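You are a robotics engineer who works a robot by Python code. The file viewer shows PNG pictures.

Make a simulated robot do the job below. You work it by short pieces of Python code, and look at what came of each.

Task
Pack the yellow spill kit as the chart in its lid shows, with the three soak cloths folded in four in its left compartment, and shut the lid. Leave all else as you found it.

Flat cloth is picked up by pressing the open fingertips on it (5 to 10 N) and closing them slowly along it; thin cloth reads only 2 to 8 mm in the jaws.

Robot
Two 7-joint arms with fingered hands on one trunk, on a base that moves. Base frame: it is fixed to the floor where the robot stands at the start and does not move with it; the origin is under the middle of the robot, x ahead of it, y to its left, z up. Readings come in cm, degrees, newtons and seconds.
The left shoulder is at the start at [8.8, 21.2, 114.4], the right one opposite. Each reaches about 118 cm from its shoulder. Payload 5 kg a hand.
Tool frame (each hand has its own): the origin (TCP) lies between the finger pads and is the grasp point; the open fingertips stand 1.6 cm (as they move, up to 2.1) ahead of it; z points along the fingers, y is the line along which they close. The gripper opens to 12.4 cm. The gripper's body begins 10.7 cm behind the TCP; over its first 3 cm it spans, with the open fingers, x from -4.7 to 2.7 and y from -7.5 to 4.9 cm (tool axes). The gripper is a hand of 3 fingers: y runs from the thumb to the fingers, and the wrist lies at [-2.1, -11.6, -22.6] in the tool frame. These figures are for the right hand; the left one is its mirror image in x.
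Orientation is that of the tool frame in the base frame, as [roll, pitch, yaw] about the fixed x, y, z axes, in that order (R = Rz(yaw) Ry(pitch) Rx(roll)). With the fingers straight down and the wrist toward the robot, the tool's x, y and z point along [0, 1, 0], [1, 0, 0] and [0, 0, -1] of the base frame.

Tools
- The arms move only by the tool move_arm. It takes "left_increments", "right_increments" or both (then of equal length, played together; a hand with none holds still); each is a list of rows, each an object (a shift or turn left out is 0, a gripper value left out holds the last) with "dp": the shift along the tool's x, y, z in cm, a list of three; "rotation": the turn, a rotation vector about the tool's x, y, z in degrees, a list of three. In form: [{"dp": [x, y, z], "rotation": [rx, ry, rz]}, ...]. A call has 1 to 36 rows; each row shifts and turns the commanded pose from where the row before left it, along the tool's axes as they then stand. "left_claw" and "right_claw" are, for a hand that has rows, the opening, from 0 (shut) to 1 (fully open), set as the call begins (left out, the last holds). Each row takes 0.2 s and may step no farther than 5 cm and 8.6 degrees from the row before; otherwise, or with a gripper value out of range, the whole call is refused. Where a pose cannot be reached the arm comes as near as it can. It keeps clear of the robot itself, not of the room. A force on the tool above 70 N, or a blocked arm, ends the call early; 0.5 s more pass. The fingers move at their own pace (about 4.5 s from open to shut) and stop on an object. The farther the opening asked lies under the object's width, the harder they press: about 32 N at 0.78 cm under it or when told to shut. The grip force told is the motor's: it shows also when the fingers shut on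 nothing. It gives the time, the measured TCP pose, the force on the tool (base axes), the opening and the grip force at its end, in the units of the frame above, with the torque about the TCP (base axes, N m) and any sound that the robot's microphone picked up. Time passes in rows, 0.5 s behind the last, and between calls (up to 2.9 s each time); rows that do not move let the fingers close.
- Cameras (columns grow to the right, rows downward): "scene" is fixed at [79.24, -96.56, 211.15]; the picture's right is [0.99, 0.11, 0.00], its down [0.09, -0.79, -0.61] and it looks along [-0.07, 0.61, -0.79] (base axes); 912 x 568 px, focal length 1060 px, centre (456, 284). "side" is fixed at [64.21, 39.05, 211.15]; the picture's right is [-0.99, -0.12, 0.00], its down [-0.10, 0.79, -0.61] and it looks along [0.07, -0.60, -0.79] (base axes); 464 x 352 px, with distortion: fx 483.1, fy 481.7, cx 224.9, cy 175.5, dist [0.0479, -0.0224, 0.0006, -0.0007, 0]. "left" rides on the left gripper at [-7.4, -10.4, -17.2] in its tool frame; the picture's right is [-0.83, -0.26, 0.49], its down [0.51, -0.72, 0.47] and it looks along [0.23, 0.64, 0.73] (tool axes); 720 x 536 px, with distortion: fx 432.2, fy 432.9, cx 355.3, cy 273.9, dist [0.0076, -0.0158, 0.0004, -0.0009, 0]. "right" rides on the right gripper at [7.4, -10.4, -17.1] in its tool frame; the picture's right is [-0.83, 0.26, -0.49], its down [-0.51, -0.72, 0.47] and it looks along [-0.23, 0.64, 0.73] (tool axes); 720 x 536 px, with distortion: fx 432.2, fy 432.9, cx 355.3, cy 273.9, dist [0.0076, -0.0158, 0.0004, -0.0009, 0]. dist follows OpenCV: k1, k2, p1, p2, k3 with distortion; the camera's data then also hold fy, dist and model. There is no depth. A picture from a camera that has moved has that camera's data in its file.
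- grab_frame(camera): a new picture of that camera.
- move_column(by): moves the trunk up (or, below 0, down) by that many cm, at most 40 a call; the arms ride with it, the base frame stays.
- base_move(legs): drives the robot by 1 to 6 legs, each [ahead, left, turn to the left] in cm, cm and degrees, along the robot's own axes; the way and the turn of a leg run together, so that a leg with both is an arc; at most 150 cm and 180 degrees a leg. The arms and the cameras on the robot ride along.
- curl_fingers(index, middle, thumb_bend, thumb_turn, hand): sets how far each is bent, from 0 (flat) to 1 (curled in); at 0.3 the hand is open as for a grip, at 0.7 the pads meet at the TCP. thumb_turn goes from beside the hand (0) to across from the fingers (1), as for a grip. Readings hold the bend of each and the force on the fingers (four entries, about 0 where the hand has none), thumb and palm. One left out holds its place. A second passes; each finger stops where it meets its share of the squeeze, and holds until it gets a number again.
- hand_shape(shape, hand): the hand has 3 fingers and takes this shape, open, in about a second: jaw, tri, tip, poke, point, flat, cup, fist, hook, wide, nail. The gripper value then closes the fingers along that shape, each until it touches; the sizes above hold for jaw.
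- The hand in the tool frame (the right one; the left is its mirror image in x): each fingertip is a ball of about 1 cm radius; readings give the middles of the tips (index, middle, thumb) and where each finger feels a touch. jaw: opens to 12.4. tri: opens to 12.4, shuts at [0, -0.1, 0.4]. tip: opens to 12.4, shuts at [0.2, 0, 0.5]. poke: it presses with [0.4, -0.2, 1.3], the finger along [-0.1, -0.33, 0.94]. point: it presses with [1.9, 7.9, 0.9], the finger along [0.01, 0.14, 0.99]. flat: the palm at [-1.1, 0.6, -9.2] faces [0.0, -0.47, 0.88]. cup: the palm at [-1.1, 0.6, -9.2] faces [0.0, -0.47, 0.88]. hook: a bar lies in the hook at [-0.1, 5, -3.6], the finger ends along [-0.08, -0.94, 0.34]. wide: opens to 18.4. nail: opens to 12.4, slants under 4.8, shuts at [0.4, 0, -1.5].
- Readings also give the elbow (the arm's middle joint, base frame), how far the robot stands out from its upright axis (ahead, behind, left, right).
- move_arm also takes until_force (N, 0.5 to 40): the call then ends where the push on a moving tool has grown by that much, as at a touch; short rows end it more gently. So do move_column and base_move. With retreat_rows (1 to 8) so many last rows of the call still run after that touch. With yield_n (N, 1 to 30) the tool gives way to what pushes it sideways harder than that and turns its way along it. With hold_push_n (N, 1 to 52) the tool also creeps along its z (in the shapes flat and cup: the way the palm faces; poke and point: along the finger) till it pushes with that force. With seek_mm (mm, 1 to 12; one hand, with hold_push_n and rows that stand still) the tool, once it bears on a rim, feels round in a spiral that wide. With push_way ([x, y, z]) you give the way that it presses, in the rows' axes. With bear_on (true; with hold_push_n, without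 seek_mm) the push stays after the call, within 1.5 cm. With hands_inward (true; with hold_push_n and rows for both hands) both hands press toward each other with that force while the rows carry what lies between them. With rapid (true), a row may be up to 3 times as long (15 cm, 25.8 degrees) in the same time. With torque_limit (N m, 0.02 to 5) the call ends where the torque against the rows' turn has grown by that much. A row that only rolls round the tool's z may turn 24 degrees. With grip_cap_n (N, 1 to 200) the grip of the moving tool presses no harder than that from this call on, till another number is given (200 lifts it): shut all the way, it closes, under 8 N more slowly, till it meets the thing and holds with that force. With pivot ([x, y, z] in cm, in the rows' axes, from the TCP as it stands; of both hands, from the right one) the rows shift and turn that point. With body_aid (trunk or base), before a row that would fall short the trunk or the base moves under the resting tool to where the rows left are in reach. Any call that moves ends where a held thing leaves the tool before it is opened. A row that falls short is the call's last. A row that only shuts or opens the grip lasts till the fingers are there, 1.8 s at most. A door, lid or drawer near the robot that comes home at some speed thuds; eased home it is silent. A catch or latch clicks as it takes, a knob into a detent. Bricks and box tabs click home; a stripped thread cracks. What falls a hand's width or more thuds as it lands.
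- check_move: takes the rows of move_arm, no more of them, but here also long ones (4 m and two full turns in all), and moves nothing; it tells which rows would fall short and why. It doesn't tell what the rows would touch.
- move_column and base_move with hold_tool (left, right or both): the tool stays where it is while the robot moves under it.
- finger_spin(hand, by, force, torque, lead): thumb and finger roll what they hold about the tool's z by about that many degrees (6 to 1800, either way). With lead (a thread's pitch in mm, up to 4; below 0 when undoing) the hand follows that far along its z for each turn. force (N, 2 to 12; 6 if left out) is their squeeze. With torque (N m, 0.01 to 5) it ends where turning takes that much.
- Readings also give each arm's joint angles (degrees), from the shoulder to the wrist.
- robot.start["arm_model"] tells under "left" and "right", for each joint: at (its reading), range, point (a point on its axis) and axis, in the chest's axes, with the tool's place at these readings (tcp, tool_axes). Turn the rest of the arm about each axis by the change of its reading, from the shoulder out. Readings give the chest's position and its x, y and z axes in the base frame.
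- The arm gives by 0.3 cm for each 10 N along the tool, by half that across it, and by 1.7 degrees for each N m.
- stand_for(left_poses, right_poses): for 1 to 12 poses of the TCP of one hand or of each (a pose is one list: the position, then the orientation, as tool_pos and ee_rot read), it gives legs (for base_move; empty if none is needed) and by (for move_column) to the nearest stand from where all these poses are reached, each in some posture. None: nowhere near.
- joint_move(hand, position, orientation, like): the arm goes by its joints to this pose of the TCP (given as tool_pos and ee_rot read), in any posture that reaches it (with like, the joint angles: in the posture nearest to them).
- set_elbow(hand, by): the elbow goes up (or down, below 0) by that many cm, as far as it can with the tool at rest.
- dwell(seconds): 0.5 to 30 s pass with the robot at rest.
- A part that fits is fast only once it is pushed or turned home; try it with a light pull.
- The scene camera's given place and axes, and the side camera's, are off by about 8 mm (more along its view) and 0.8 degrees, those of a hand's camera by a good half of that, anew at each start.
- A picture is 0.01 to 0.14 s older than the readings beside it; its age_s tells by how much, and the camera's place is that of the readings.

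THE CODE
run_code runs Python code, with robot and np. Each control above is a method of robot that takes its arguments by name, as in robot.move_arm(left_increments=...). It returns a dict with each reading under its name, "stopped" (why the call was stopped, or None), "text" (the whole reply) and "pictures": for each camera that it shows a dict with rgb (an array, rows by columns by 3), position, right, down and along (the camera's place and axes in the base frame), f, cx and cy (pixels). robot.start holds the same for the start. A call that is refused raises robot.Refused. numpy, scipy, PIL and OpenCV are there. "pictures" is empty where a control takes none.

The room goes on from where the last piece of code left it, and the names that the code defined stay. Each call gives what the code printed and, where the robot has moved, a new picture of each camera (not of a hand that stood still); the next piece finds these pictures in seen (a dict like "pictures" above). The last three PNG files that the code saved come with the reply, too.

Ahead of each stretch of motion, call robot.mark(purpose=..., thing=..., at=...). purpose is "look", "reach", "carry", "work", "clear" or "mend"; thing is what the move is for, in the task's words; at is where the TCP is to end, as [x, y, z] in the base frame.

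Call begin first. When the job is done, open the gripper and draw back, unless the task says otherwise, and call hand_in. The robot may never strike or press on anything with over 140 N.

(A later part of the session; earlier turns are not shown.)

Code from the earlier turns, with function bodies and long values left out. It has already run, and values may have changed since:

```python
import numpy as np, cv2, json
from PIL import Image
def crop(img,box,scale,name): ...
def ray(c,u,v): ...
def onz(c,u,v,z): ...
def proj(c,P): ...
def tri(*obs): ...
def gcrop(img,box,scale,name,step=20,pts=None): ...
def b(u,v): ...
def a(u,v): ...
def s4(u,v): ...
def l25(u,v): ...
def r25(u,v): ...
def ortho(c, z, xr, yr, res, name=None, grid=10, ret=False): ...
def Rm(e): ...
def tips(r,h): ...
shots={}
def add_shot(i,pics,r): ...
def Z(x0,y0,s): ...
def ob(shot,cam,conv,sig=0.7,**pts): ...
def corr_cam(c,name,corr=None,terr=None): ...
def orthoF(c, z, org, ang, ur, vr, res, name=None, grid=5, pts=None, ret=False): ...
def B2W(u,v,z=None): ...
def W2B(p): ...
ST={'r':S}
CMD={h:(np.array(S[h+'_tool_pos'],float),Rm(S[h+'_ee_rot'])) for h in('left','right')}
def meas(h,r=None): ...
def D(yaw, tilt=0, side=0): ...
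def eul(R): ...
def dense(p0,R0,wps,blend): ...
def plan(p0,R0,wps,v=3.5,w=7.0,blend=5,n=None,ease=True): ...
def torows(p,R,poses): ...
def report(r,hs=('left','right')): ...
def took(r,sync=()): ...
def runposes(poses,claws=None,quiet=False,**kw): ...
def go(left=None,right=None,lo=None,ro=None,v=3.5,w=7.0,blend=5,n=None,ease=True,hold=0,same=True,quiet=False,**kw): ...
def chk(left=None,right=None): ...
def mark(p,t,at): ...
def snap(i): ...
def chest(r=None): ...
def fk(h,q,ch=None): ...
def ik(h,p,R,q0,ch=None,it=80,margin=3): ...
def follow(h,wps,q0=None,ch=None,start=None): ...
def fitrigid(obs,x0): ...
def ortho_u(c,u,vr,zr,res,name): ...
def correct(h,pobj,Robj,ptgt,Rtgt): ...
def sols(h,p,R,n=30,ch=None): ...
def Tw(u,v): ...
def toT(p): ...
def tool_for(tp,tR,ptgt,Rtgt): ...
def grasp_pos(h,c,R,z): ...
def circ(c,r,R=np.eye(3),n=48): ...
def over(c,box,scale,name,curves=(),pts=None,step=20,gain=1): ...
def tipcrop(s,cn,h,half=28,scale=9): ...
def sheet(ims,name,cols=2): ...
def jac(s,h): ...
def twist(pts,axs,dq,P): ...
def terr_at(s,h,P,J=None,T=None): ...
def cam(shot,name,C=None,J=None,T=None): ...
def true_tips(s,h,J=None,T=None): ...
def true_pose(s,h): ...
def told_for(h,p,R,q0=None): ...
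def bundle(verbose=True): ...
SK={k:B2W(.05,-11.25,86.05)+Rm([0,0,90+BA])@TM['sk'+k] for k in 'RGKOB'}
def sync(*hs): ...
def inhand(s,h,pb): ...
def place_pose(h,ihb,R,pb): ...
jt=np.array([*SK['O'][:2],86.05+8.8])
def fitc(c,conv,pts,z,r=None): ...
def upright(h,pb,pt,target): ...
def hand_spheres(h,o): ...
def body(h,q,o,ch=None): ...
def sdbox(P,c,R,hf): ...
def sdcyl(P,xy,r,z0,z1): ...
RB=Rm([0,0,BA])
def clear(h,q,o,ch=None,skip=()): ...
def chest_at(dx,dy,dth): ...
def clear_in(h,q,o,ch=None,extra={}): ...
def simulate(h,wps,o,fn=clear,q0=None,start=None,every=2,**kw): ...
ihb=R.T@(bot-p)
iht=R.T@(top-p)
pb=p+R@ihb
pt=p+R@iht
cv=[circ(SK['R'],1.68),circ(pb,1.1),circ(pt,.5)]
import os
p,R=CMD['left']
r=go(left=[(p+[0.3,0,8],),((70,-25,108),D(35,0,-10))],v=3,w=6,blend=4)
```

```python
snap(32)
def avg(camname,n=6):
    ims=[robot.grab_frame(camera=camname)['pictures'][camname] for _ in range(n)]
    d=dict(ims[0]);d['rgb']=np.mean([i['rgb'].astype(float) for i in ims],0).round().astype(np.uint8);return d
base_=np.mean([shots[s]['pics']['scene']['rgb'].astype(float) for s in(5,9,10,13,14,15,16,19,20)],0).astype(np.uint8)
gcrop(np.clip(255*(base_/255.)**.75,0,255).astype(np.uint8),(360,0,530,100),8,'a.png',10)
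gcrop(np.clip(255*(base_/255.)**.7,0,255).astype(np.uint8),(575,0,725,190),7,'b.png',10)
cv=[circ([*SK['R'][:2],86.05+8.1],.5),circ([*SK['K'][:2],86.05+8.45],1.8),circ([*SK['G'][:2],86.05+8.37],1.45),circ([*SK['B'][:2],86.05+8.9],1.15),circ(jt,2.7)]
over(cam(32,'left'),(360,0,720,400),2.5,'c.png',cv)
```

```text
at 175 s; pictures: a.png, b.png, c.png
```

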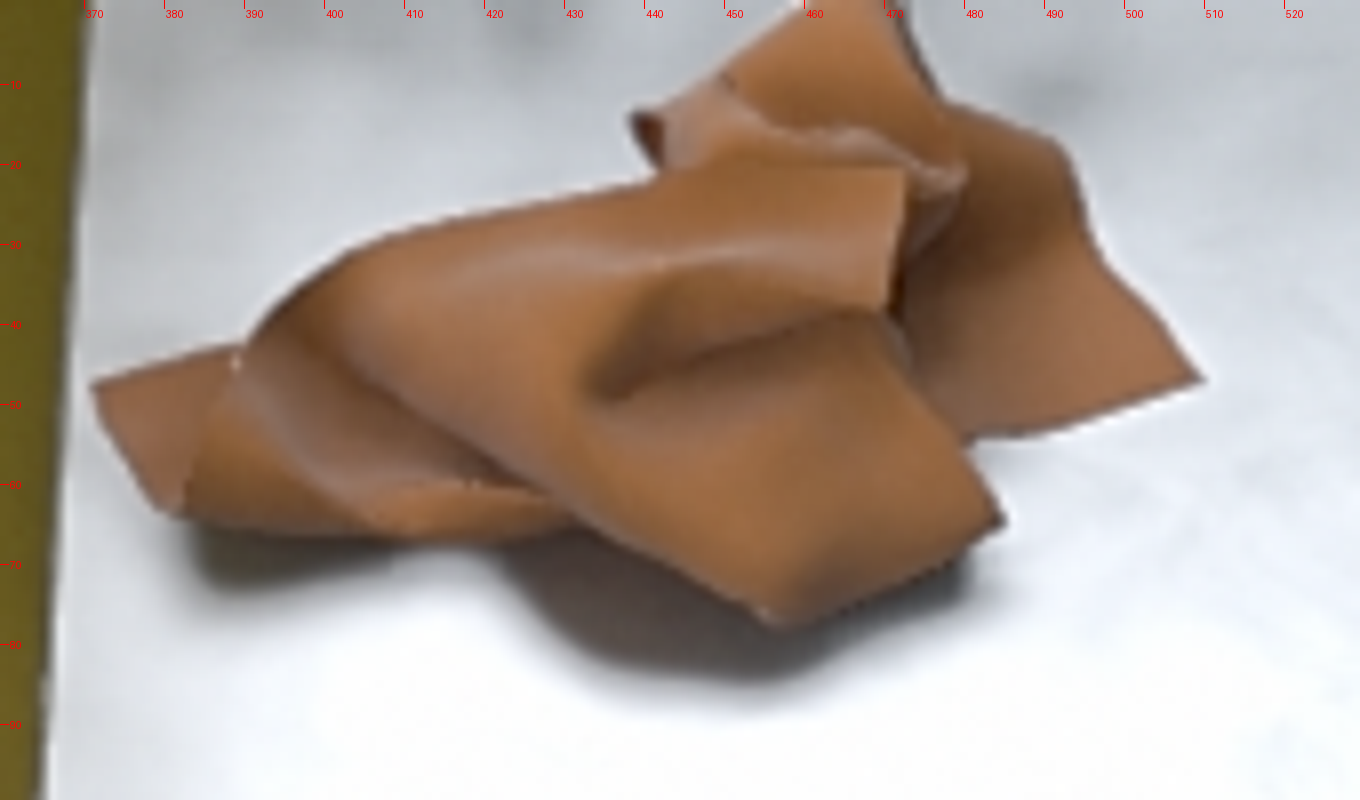

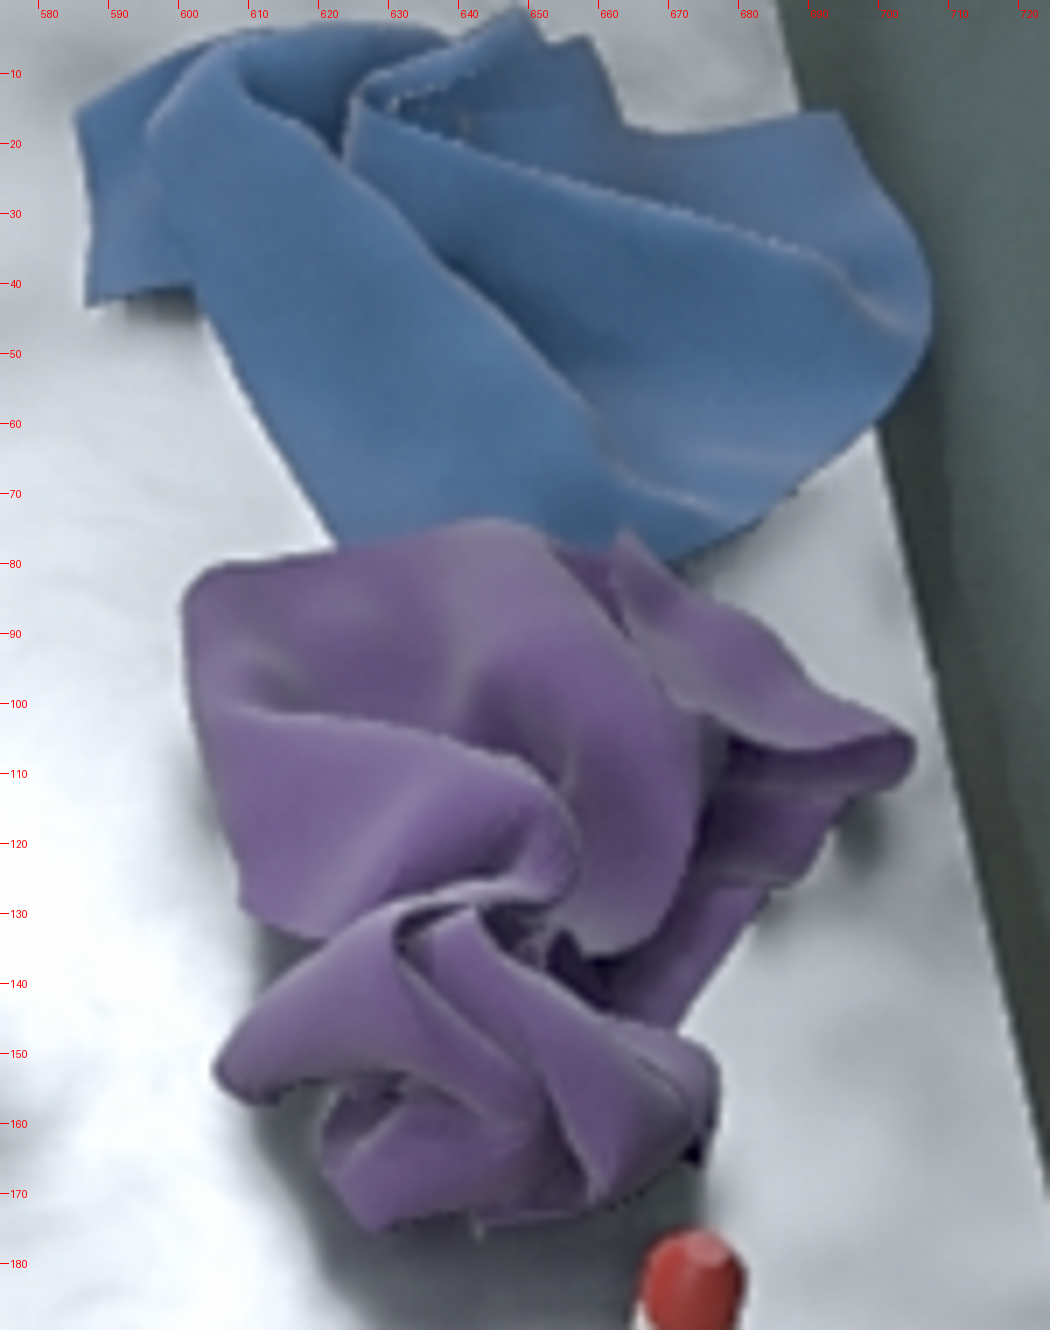

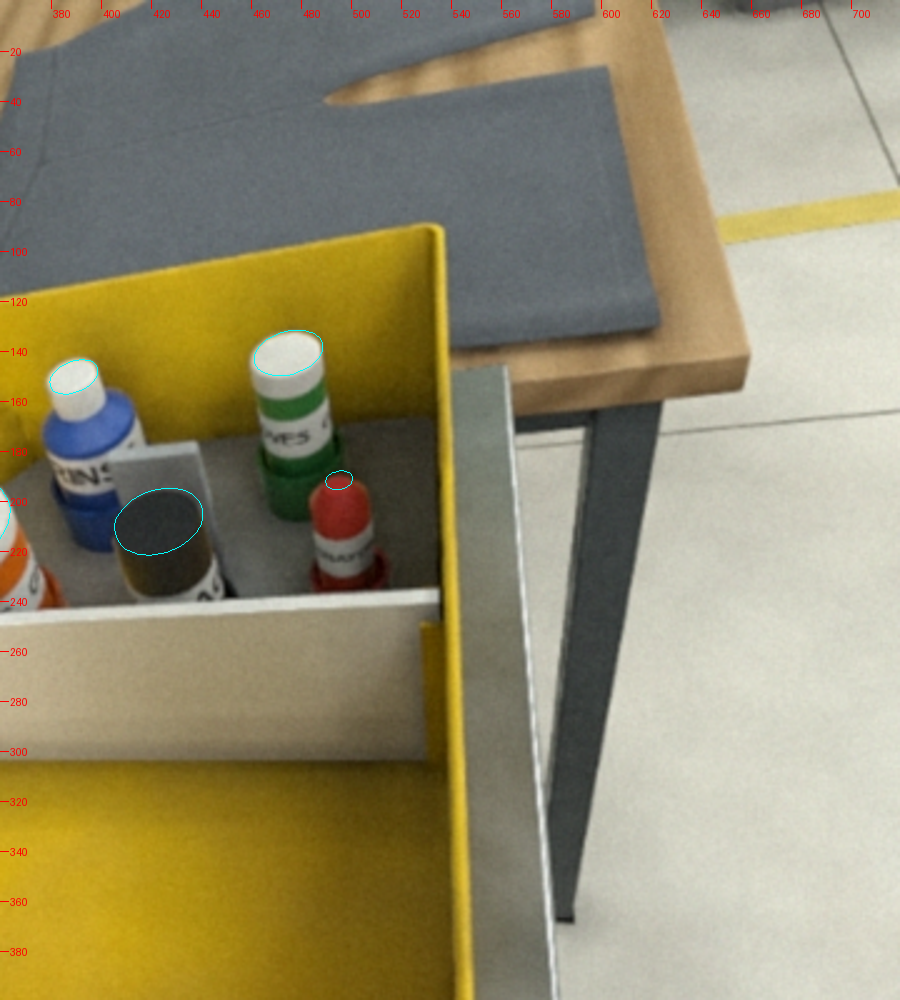

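```python
SC=cam(0,'scene');za=Z(360,0,8);zb=Z(575,0,7)
print('O1',tri((SC,*za(1207,380)),(cam(17,'right'),73.5,295),(cam(18,'right'),70.5,266),(cam(5,'left'),521,518)))
print('O2',tri((SC,*za(1007,522)),(cam(17,'right'),47,422),(cam(18,'right'),39,407),(cam(5,'left'),626,509)))
print('O3',onz(SC,*za(90,386),85.2),onz(SC,*za(165,515),85.2),'O1 edges',onz(SC,*za(1100,260),85.2),onz(SC,*za(1020,437),85.2))
print('B1',tri((SC,*zb(86,307)),(cam(17,'right'),244,209),(cam(18,'right'),257,181),(cam(5,'left'),406,410)))
print('B2',tri((SC,*zb(75,112)),(cam(17,'right'),202,139),(cam(18,'right'),209,103)))
print('B3',tri((SC,*zb(838,112)),(cam(17,'right'),342,101),(cam(18,'right'),354,75)))
def bright(im,g=.7): return np.clip(255*(im/255.)**g,0,255).astype(np.uint8)
gcrop(bright(shots[17]['pics']['right']['rgb']),(0,240,120,510),4,'t1.png');gcrop(bright(shots[18]['pics']['right']['rgb']),(0,210,120,480),4,'t2.png')
sheet([Image.open(f't{i}.png') for i in(1,2)],'a.png',2)
gcrop(bright(shots[17]['pics']['right']['rgb']),(190,70,430,290),5,'b.png')
gcrop(bright(shots[7]['pics']['right']['rgb']),(100,0,430,230),4,'c.png')
```

```text
O1 (array([75.32, 54.44, 85.08]), [0.05, 0.05, 0.08, 0.1])
O2 (array([71.26, 47.88, 86.21]), [0.06, 0.08, 0.12, 0.16])
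O3 [50.25 51.56 85.2 ] [52.54 47.39 85.2 ] O1 edges [72.64 58.16 85.2 ] [71.29 51.86 85.2 ]
B1 (array([89.08, 56.81, 85.08]), [0.06, 0.15, 0.04, 0.18])
B2 (array([88.63, 63.39, 86.23]), [0.14, 0.1, 0.08])
B3 (array([108.92,  66.73,  85.05]), [0.05, 0.17, 0.13])
cell 480 1080
at 175 s; pictures: a.png, b.png, c.png
```

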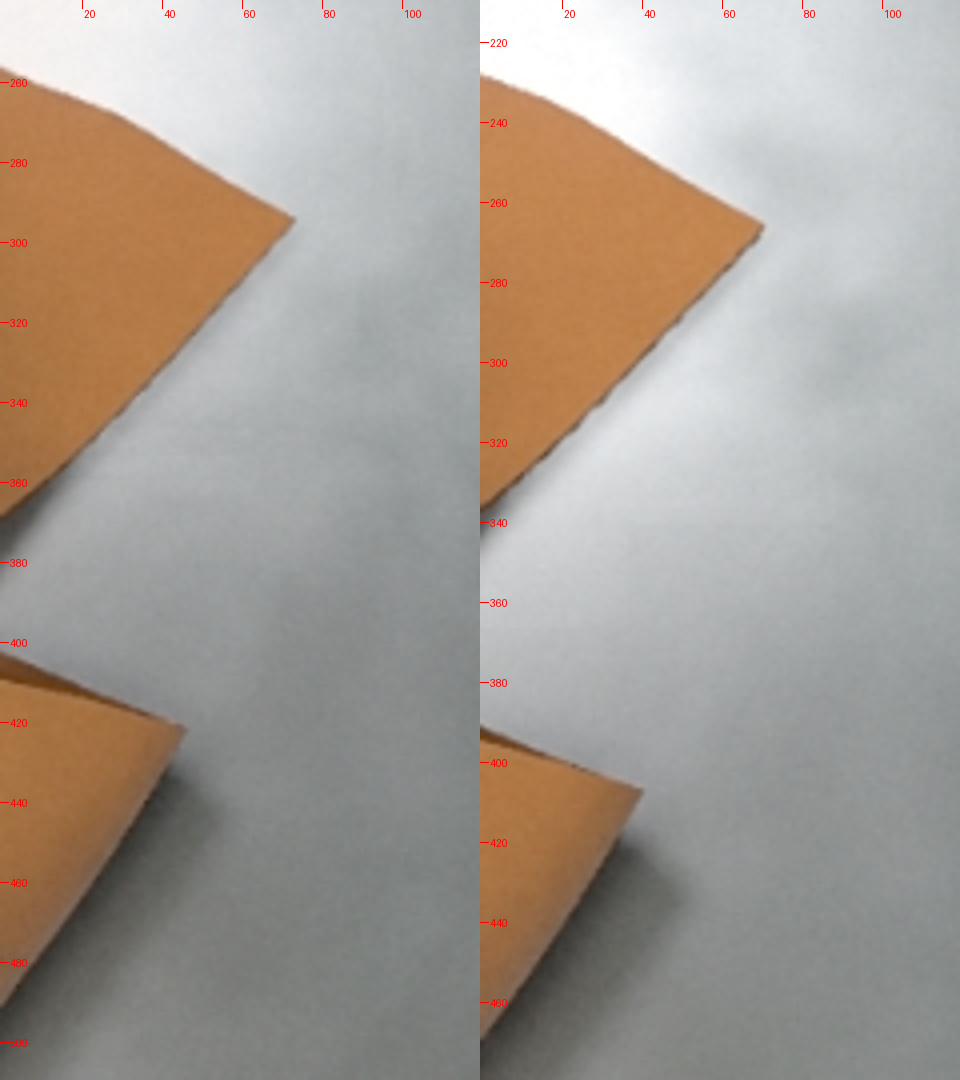

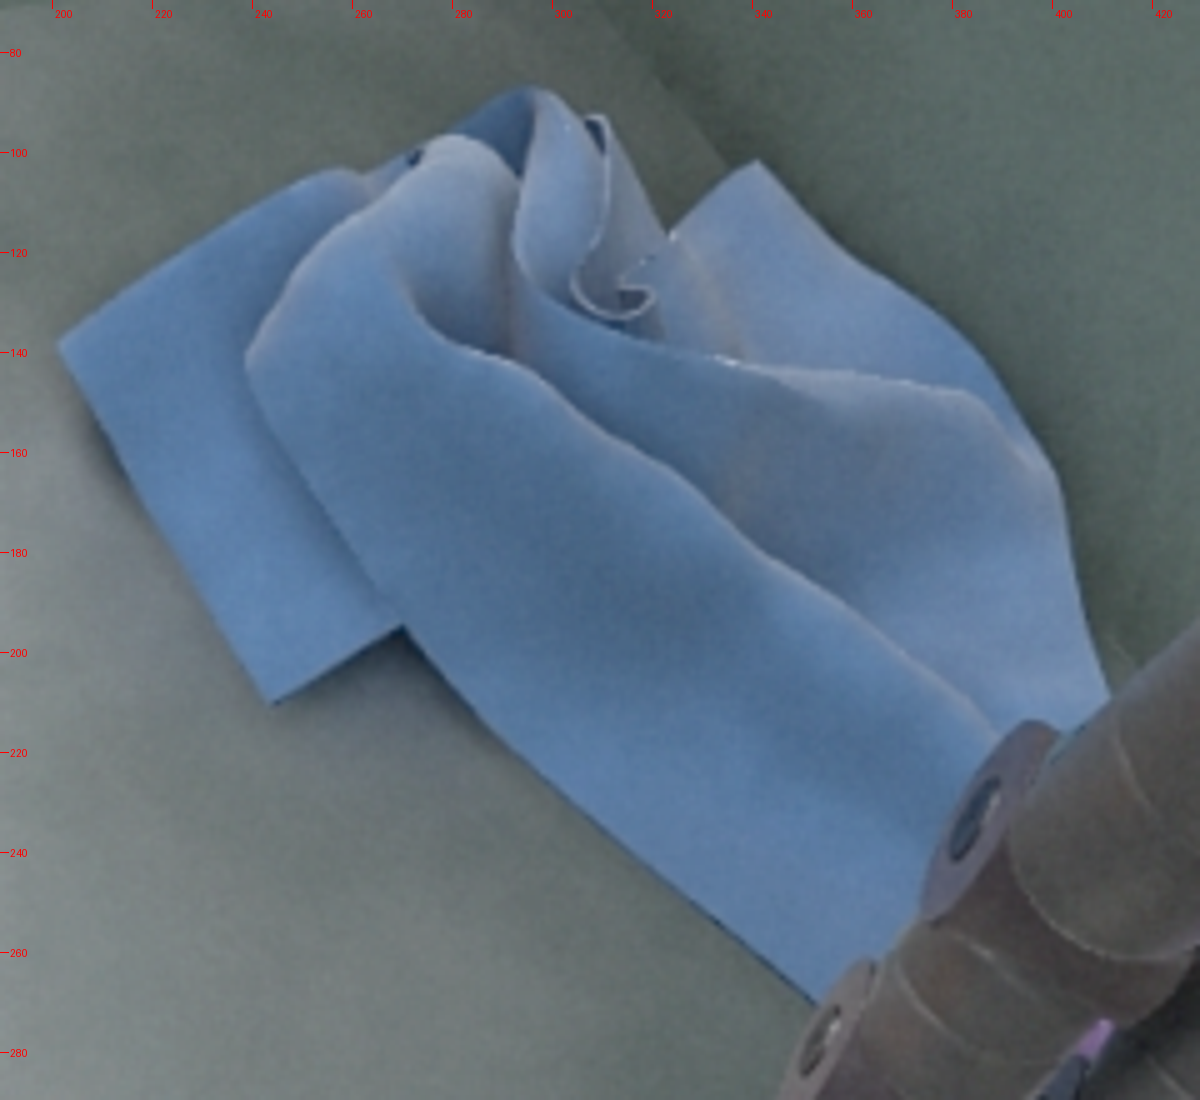

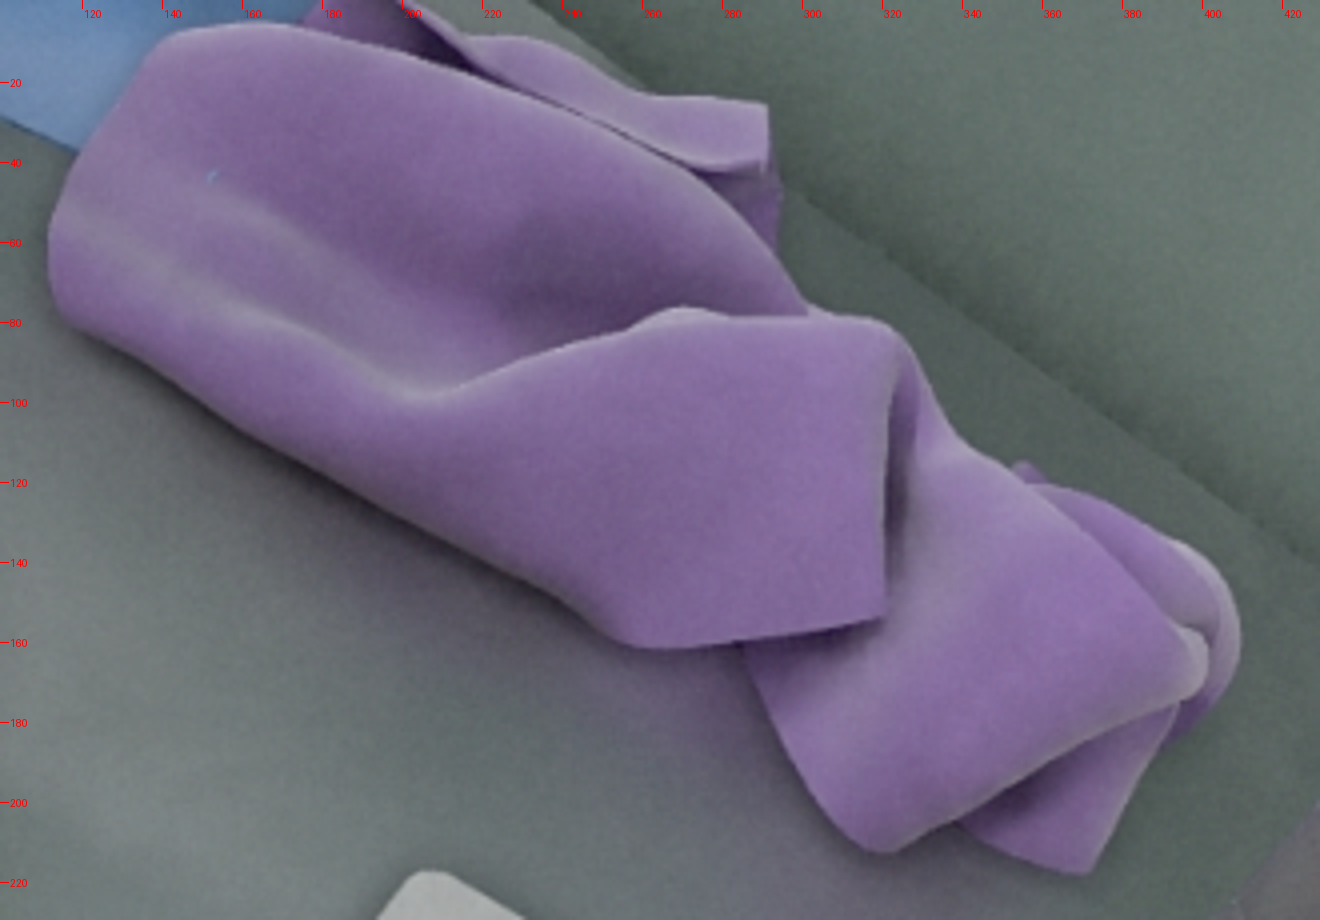

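```python
O1=np.array([75.32,54.44,85.1]);inw=np.array([np.cos(np.radians(169.5)),np.sin(np.radians(169.5)),0])
Rg=D(79.5);cen=O1+inw*3.1
pg,Rg_=told_for('left',np.array([cen[0],cen[1],86.5])-Rg[:,0]*.25,Rg,[125,75,-90,100,80,-60,10])
path=[((72,20,104),D(65)),(pg+[1,-3,11],Rg_),(pg+[0,0,4.5],Rg_)]
simulate('left',path+[(pg,)],3,skip=('red','table'));t=chk(left=path+[(pg,)])['text']
if 'every row' in t:
    mark('reach','orange soak cloth',pg)
    r=took(robot.hand_shape(shape='jaw',hand='left'))
    r=go(left=path,lo=2.8,v=4,w=6.5,blend=5);sync('left')
```

```text
{'ik': (np.float64(-0.0), [70.0, -24.0, 108.0])} q [ 159.  103. -126.  115.   80.  -55.    5.] elb [ 17.  66. 108.]
every row is in reach
left fingertips at the last pose, as now bent (base frame): [[74.7, 54.4, 86.3], [72.0, 56.4, 92.5], [69.5, 55.5, 86.5]]
left pos [72.15 55.05 91.45] rot [179.7  -0.1  79.9] F [ 0.1  0.  -0.3] T [ 0.01  0.   -0.01] open 2.83 grip 0.0 elb [ 17.  67. 111.] q [ 145.  102. -109.  115.   84.  -57.    5.]
  | left joints allow a turn about the tool's z of: [180.0, -150.0]
  off target left [-0.03  0.07  0.46]
at 181 s; pictures: scene, left, side
```

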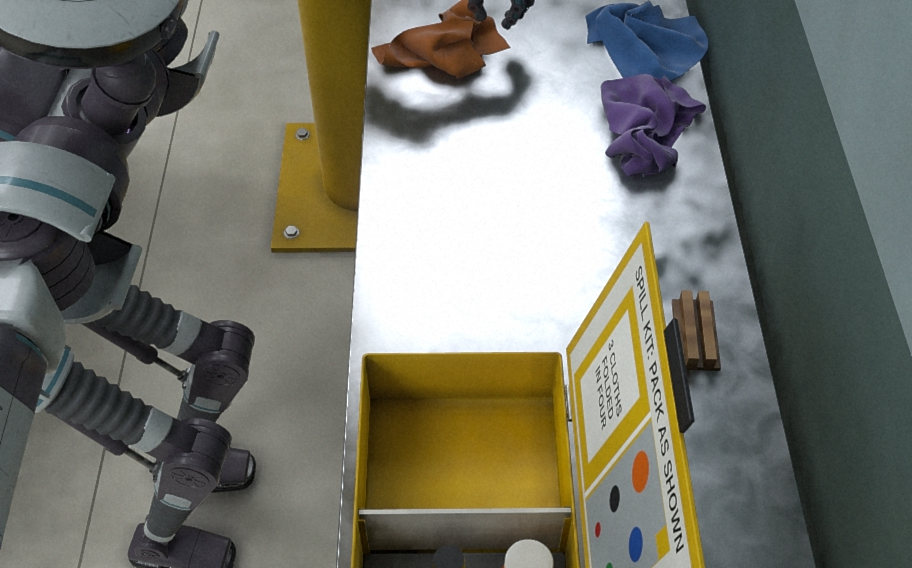

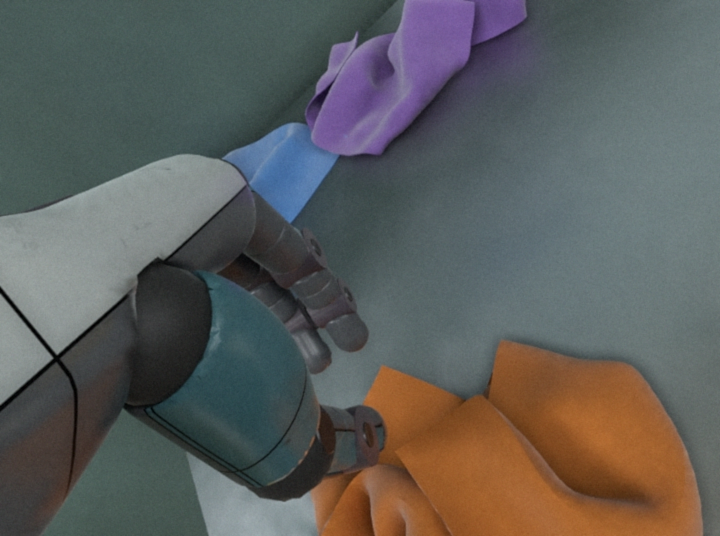

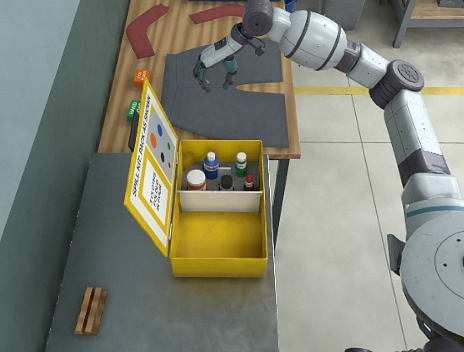

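```python
snap(33);c=cam(33,'left')
print('O4',tri((SC,*za(905,168)),(c,396.5,453)))
print('edge end',tri((SC,*za(885,305)),(c,481,395)))
print('O1',onz(c,382,365.5,85.1),'O2',tri((SC,*za(1007,522)),(c,500,341)))
print(true_tips(33,'left'))
over(c,(290,310,720,536),3.2,'a.png',pts=[O1,O1+inw*1,O1+inw*3,O1+inw*5.5],gain=1.5)
```

```text
O4 (array([68.31, 54.71, 90.15]), [0.08, 0.08])
edge end (array([68.22, 50.27, 89.93]), [0.1, 0.1])
O1 [75.2  54.35 85.1 ] O2 (array([71.28, 47.9 , 86.13]), [0.0, 0.0])
[[74.23 53.57 90.98]
 [74.71 55.96 91.01]
 [69.81 55.3  91.12]]
at 181 s; pictures: a.png
```

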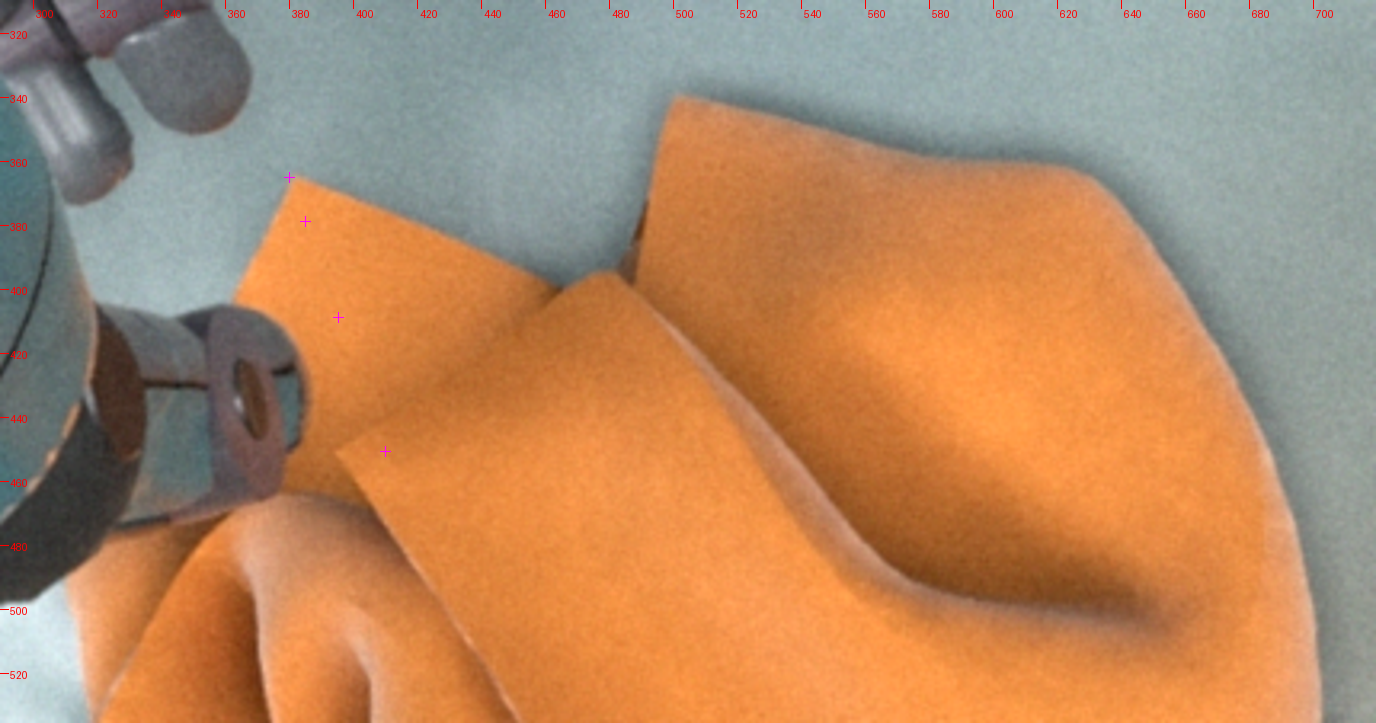

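```python
pg2=pg+np.array([.25,-.05,0])
r=go(left=[(pg2+[0,0,1.2],Rg_)],v=1.2,quiet=True)
r=go(left=[(pg2+[0,0,-.4],Rg_)],v=.3,ease=False,until_force=3);print(tips(r,'left'),r['left_finger forces'])
r=go(left=[],n=4,hold_push_n=6);print(r['left_finger forces'])
r=go(left=[],n=8,lo=0,hold_push_n=6,grip_cap_n=25);print(r['left_fingertips'],r['left_finger forces'])
```

```text
STOPPED: stopped in row 6 (left hand): the force on the tool changed by as much as was asked; the commanded pose now lies on the row's line, as far along as the tool got
left pos [72.42 54.96 86.59] rot [-179.7    0.    79.9] F [-0.6 -0.3  0.4] T [ 0.05 -0.07  0.03] open 2.83 grip 0.1 elb [ 18.  67. 112.] q [ 140.  100. -111.  114.   82.  -51.    6.]
  | left joints allow a turn about the tool's z of: [180.0, -150.0] | stopped in row 6 (left hand): the force on the tool changed by as much as was asked; the commanded pose now lies on the row's line, as far along as the tool got
  off target left [-0.01  0.03  0.5 ]
[[74.45 53.66 86.06]
 [74.93 56.05 86.09]
 [70.03 55.4  86.24]] [0.0, 0.0, 0.1, 0.1, 0.0, 0.0]
left pos [72.43 54.94 86.57] rot [-179.6    0.    80. ] F [-0.6  0.1  5.8] T [0.06 0.07 0.03] open 2.83 grip 0.0 elb [ 18.  67. 112.] q [ 140.  100. -111.  114.   82.  -51.    6.]
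  | left joints allow a turn about the tool's z of: [180.0, -150.0]
[1.5, 0.0, 0.0, 0.1, 1.1, 0.0]
left pos [72.44 54.95 86.56] rot [-179.8   -0.2   79.9] F [0.3 1.2 6.2] T [ 0.08  0.05 -0.01] open 0.0 grip 25.0 elb [ 18.  67. 112.] q [ 140.  100. -111.  114.   82.  -51.    6.]
  | left joints allow a turn about the tool's z of: [180.0, -150.0]
[[-0.83, 0.37, 0.49], [1.49, 0.11, 0.39], [0.18, -0.5, 0.37]] [0.0, 0.0, 0.0, 0.1, 0.0, 0.1]
at 188 s; pictures: scene, left, side
```

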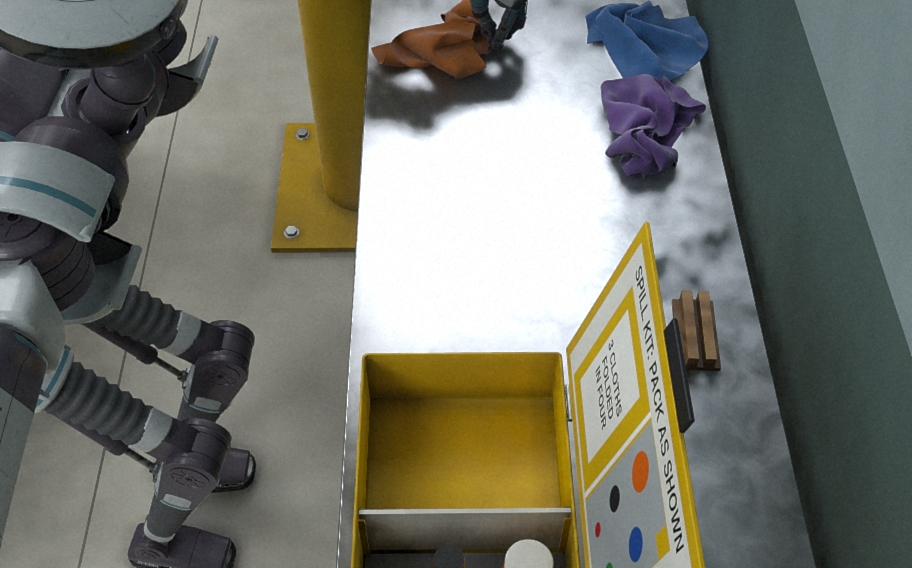

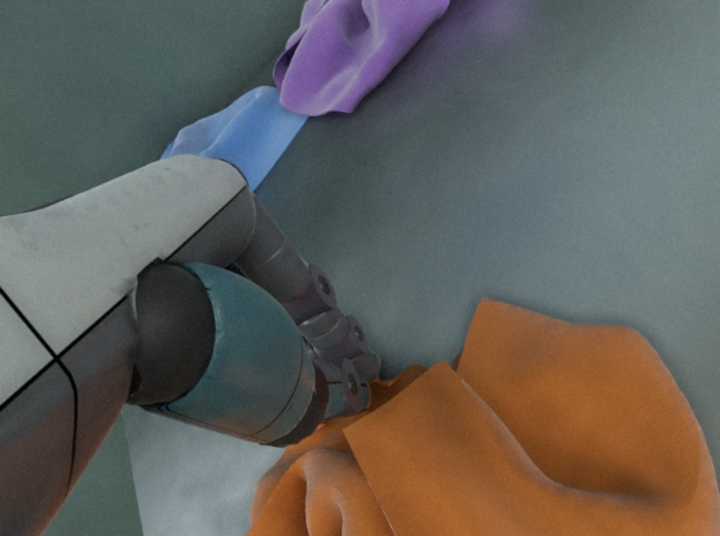

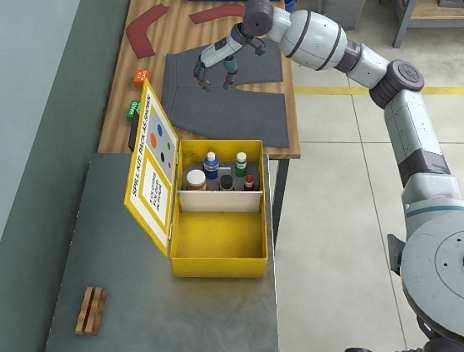

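```python
snap(34);p,R=CMD['left']
mark('carry','orange soak cloth',(78,18,128))
r=go(left=[(p+[0.5,0,4],),((77,49,98),)],v=1.6,blend=3);print(r['left_fingertips'],r['left_finger forces'])
```

```text
left pos [76.9  48.99 97.68] rot [-179.7   -0.1   79.9] F [-0.1 -0.4 -0.2] T [ 0.06 -0.02  0.02] open 0.0 grip 3.3 elb [ 24.  67. 114.] q [ 142.   92. -100.  115.   84.  -62.   15.]
  | left joints allow a turn about the tool's z of: [180.0, -150.0]
  off target left [-0.1  -0.01 -0.32]
[[-0.87, 0.66, 0.48], [1.61, 0.51, 0.55], [0.2, -0.72, 0.23]] [0.1, 0.0, 0.1, 0.0, 0.0, 0.0]
at 191 s; pictures: scene, left, side
```

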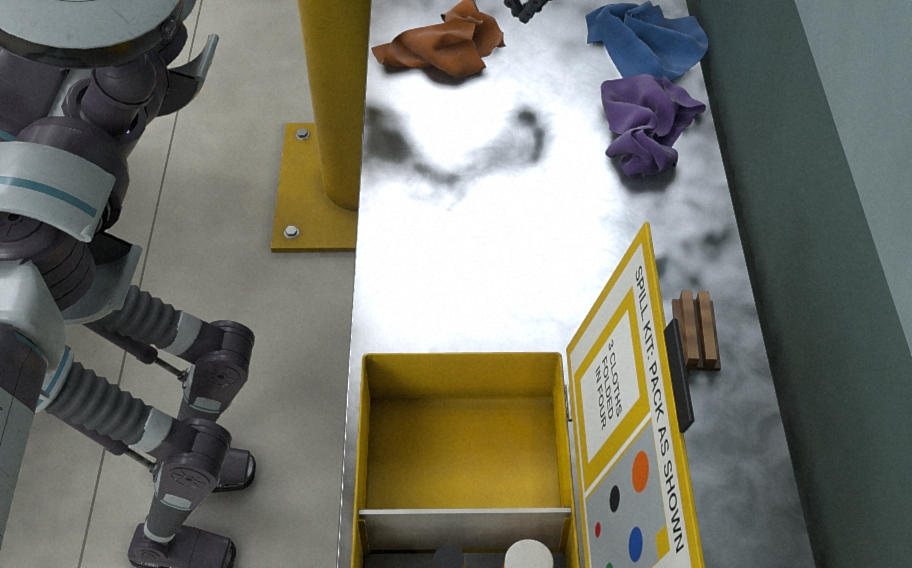

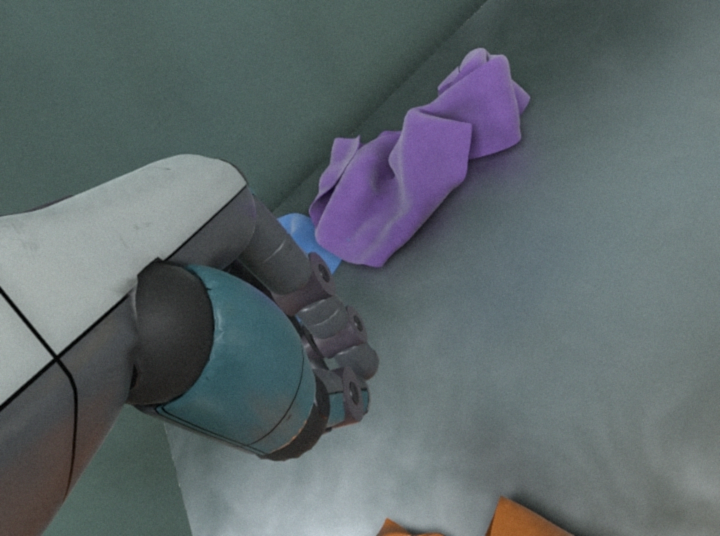

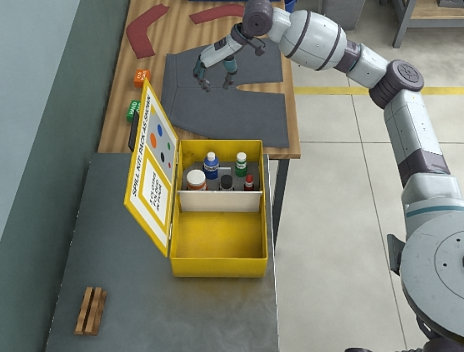

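```python
snap(35);sync('left')
gcrop(bright(shots[34]['pics']['left']['rgb'],.6),(290,300,470,460),4,'t1.png',10)
gcrop(bright(shots[34]['pics']['scene']['rgb'],.6),(460,0,540,72),9,'t2.png',10)
sheet([Image.open(f't{i}.png') for i in(1,2)],'a.png',2)
sc35=avg('scene')
gcrop(bright(sc35['rgb'],.7),(420,0,550,90),10,'b.png',10)
print(ST['r']['text'])
```

```text
cell 720 648
clock: 190.6
left_tool_pos: [76.9, 48.99, 97.68]
left_ee_rot: [-179.7, -0.1, 79.9]
left_ft_force: [-0.1, -0.4, -0.2]
left_torque: [0.06, -0.02, 0.02]
left_opening: 0.0
left_finger_force: 3.3
left_shape: jaw
left_bend: [0.7, 0.71, 0.7, 1.0]
left_finger forces: [0.1, 0.0, 0.1, 0.0, 0.0, 0.0]
left_fingertips: [[-0.87, 0.66, 0.48], [1.61, 0.51, 0.55], [0.2, -0.72, 0.23]]
left_joint angles: [141.7, 92.4, -100.2, 115.3, 83.9, -62.0, 14.8]
left_elbow: [24.4, 67.0, 114.2]
right_tool_pos: [79.66, -72.21, 109.91]
right_ee_rot: [179.7, -0.1, 100.0]
right_ft_force: [-0.3, 0.3, -0.2]
right_torque: [-0.04, -0.07, -0.04]
right_opening: 3.53
right_finger_force: 0.0
right_shape: jaw
right_bend: [0.59, 0.58, 0.59, 1.0]
right_finger forces: [0.0, 0.1, 0.0, 0.0, 0.1, 0.0]
right_fingertips: [[0.93, 2.76, 0.55], [-1.59, 2.75, 0.49], [-0.06, -2.93, 0.43]]
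right_joint angles: [124.2, 87.7, -68.5, 85.5, 96.1, -75.8, -12.0]
right_elbow: [27.79, -70.91, 115.81]
left joints allow a turn about the tool's z of: [180.0, -150.0]
trunk travel left (down, up): [-33.6, 22.8]
robot x, y, heading: [13.61, -2.08, -0.2]
stands out: [74.0, 29.0, 77.0, 82.0]
chest position: [20.99, -2.08, 115.45]
chest axes: [[0.836, -0.0016, -0.5487], [0.0019, 1.0, 0.0], [0.5487, -0.0011, 0.836]]
at 191 s; pictures: t2.png, a.png, b.png
```

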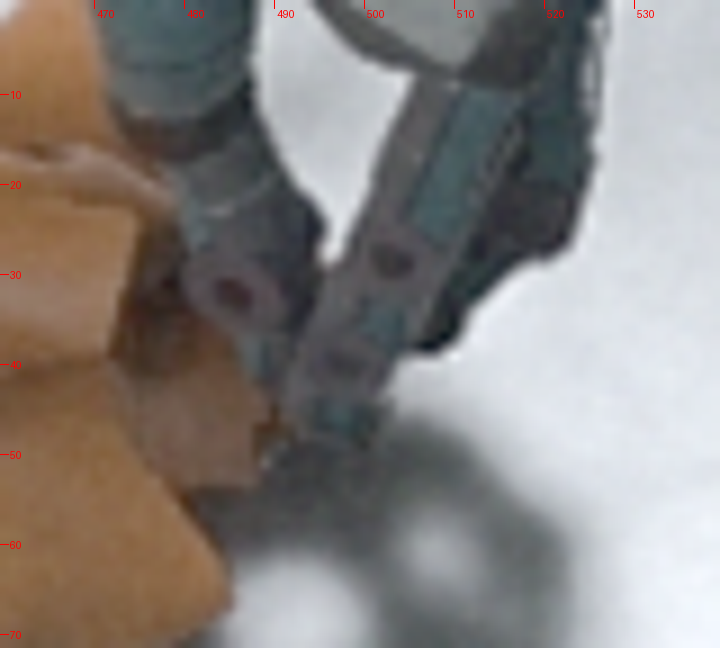

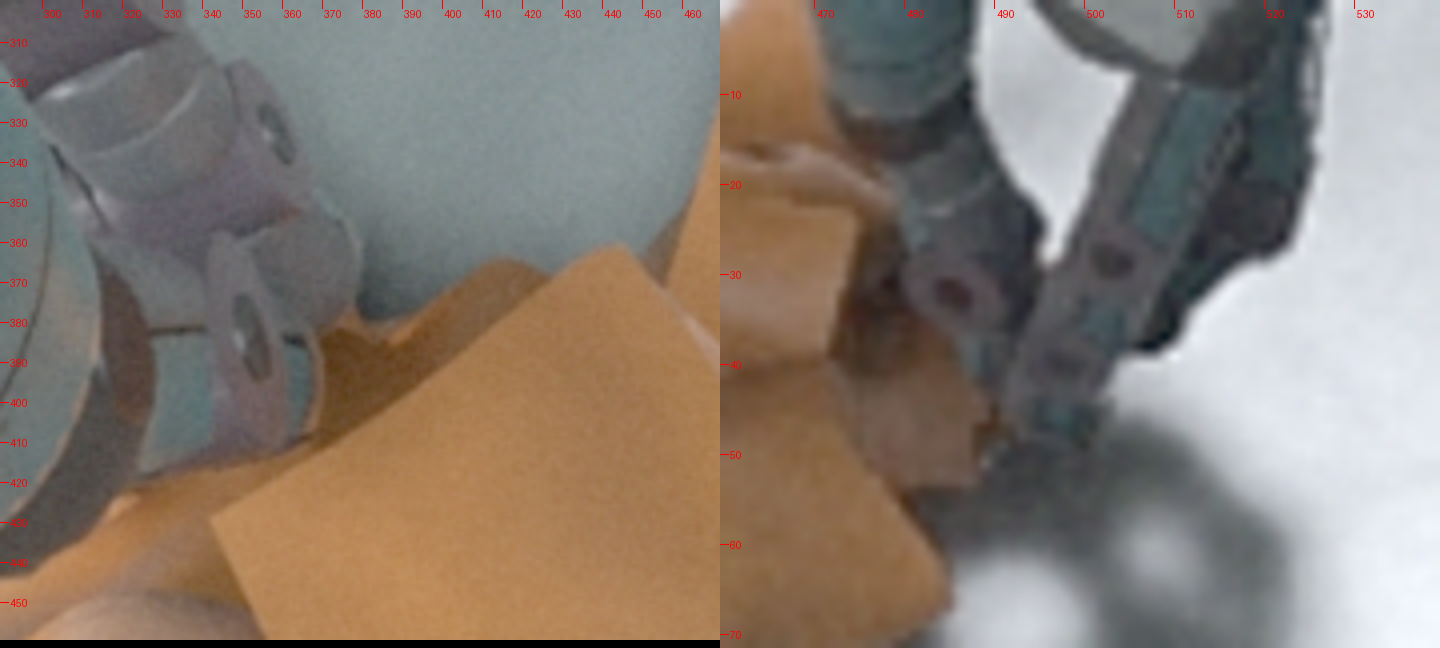

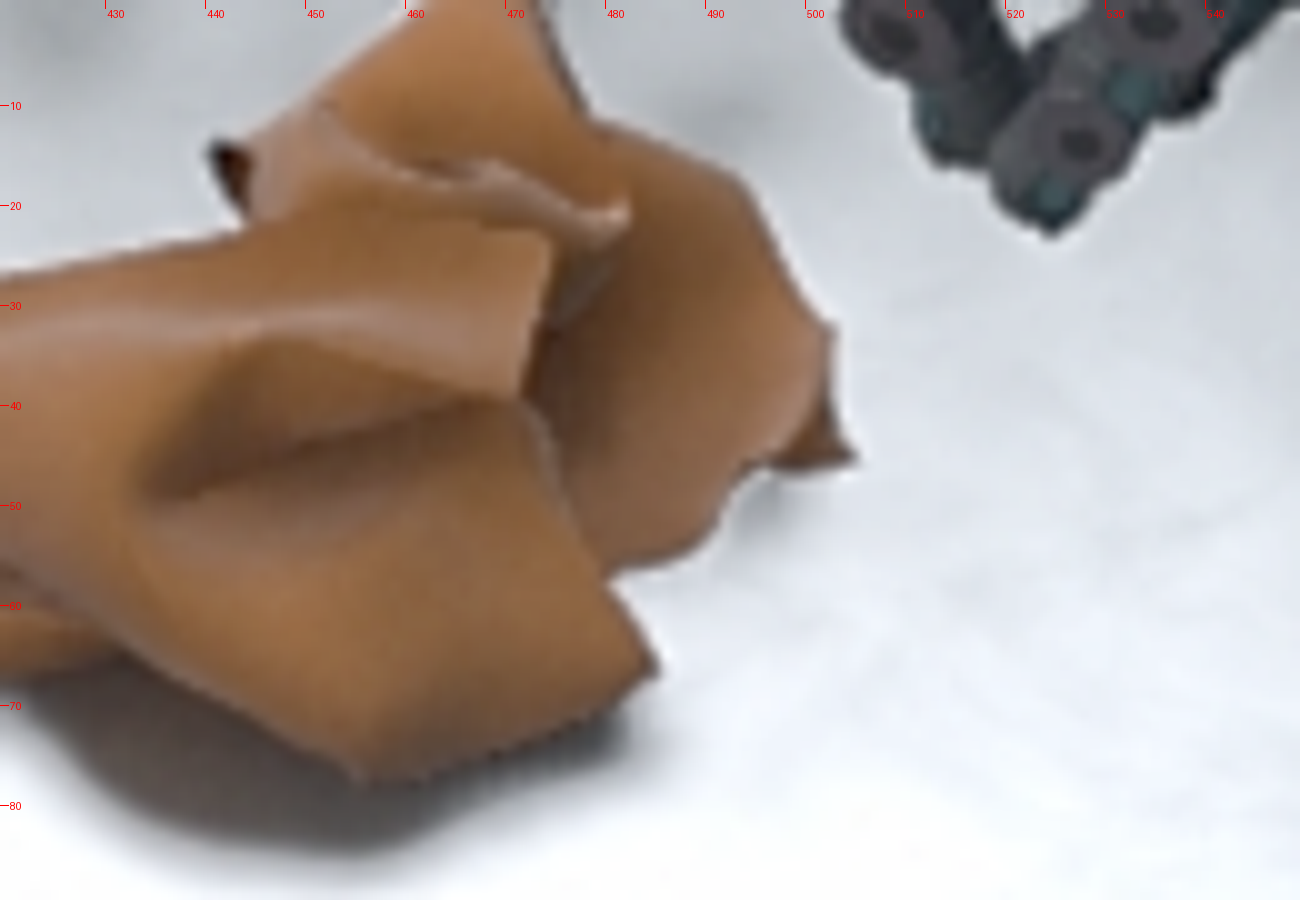

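```python
for p_ in((858,460),(835,330),(745,180),(705,545),(610,580)): print(onz(SC,*Z(420,0,10)(*p_),85.3))
def press_pinch(T,n_push=8,cap=30,rows=10):
    # T: hand -> (told pose at table level)
    r=go(**{h:[(T[h][0]+[0,0,-.5],T[h][1])] for h in T},v=.35,ease=False,until_force=3,quiet=True)
    r=go(**{h:[] for h in T},n=3,hold_push_n=n_push,quiet=True)
    r=go(**{h:[] for h in T},n=rows,**{h[0]+'o':0 for h in T},hold_push_n=n_push,grip_cap_n=cap)
    for h in T: print(h,r[h+'_fingertips'],r[h+'_finger forces'],r[h+'_bend'])
    return r
Rg=D(2);pg,Rg_=told_for('left',np.array([72.0,55.7,86.5]),Rg)
path=[(pg+[.8,0,6],Rg_),(pg+[0,0,1.0],Rg_)]
simulate('left',path+[(pg,)],4.6,skip=('red','table'))
mark('mend','orange soak cloth',pg)
r=go(left=path,lo=4.6,v=2,w=7.5,blend=3,quiet=True)
r=press_pinch({'left':(pg,Rg_)})
```

```text
[74.41 54.42 85.3 ]
[73.75 58.   85.3 ]
[71.8  62.13 85.3 ]
[71.83 51.83 85.3 ]
[70.21 50.72 85.3 ]
{'ik': (np.float64(-0.0), [77.0, 49.0, 98.0])} q [ 134.   86. -108.   89.  128.  -81.  -90.] elb [ 30.  67. 115.]
left pos [72.08 55.88 86.64] rot [180.   -0.3   2.1] F [-0.3  0.8  7.8] T [ 0.08 -0.01 -0.01] open 0.0 grip 30.0 elb [ 30.  67. 115.] q [ 134.   86. -108.   89.  128.  -81.  -90.]
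  | left joints allow a turn about the tool's z of: [100.0, -230.0]
left [[-0.88, 0.18, 0.36], [1.32, 0.33, 0.51], [-0.03, -0.96, 0.38]] [0.0, 0.0, 0.0, 0.0, 0.0, 0.1] [0.71, 0.71, 0.71, 1.0]
at 200 s; pictures: scene, left, side
```

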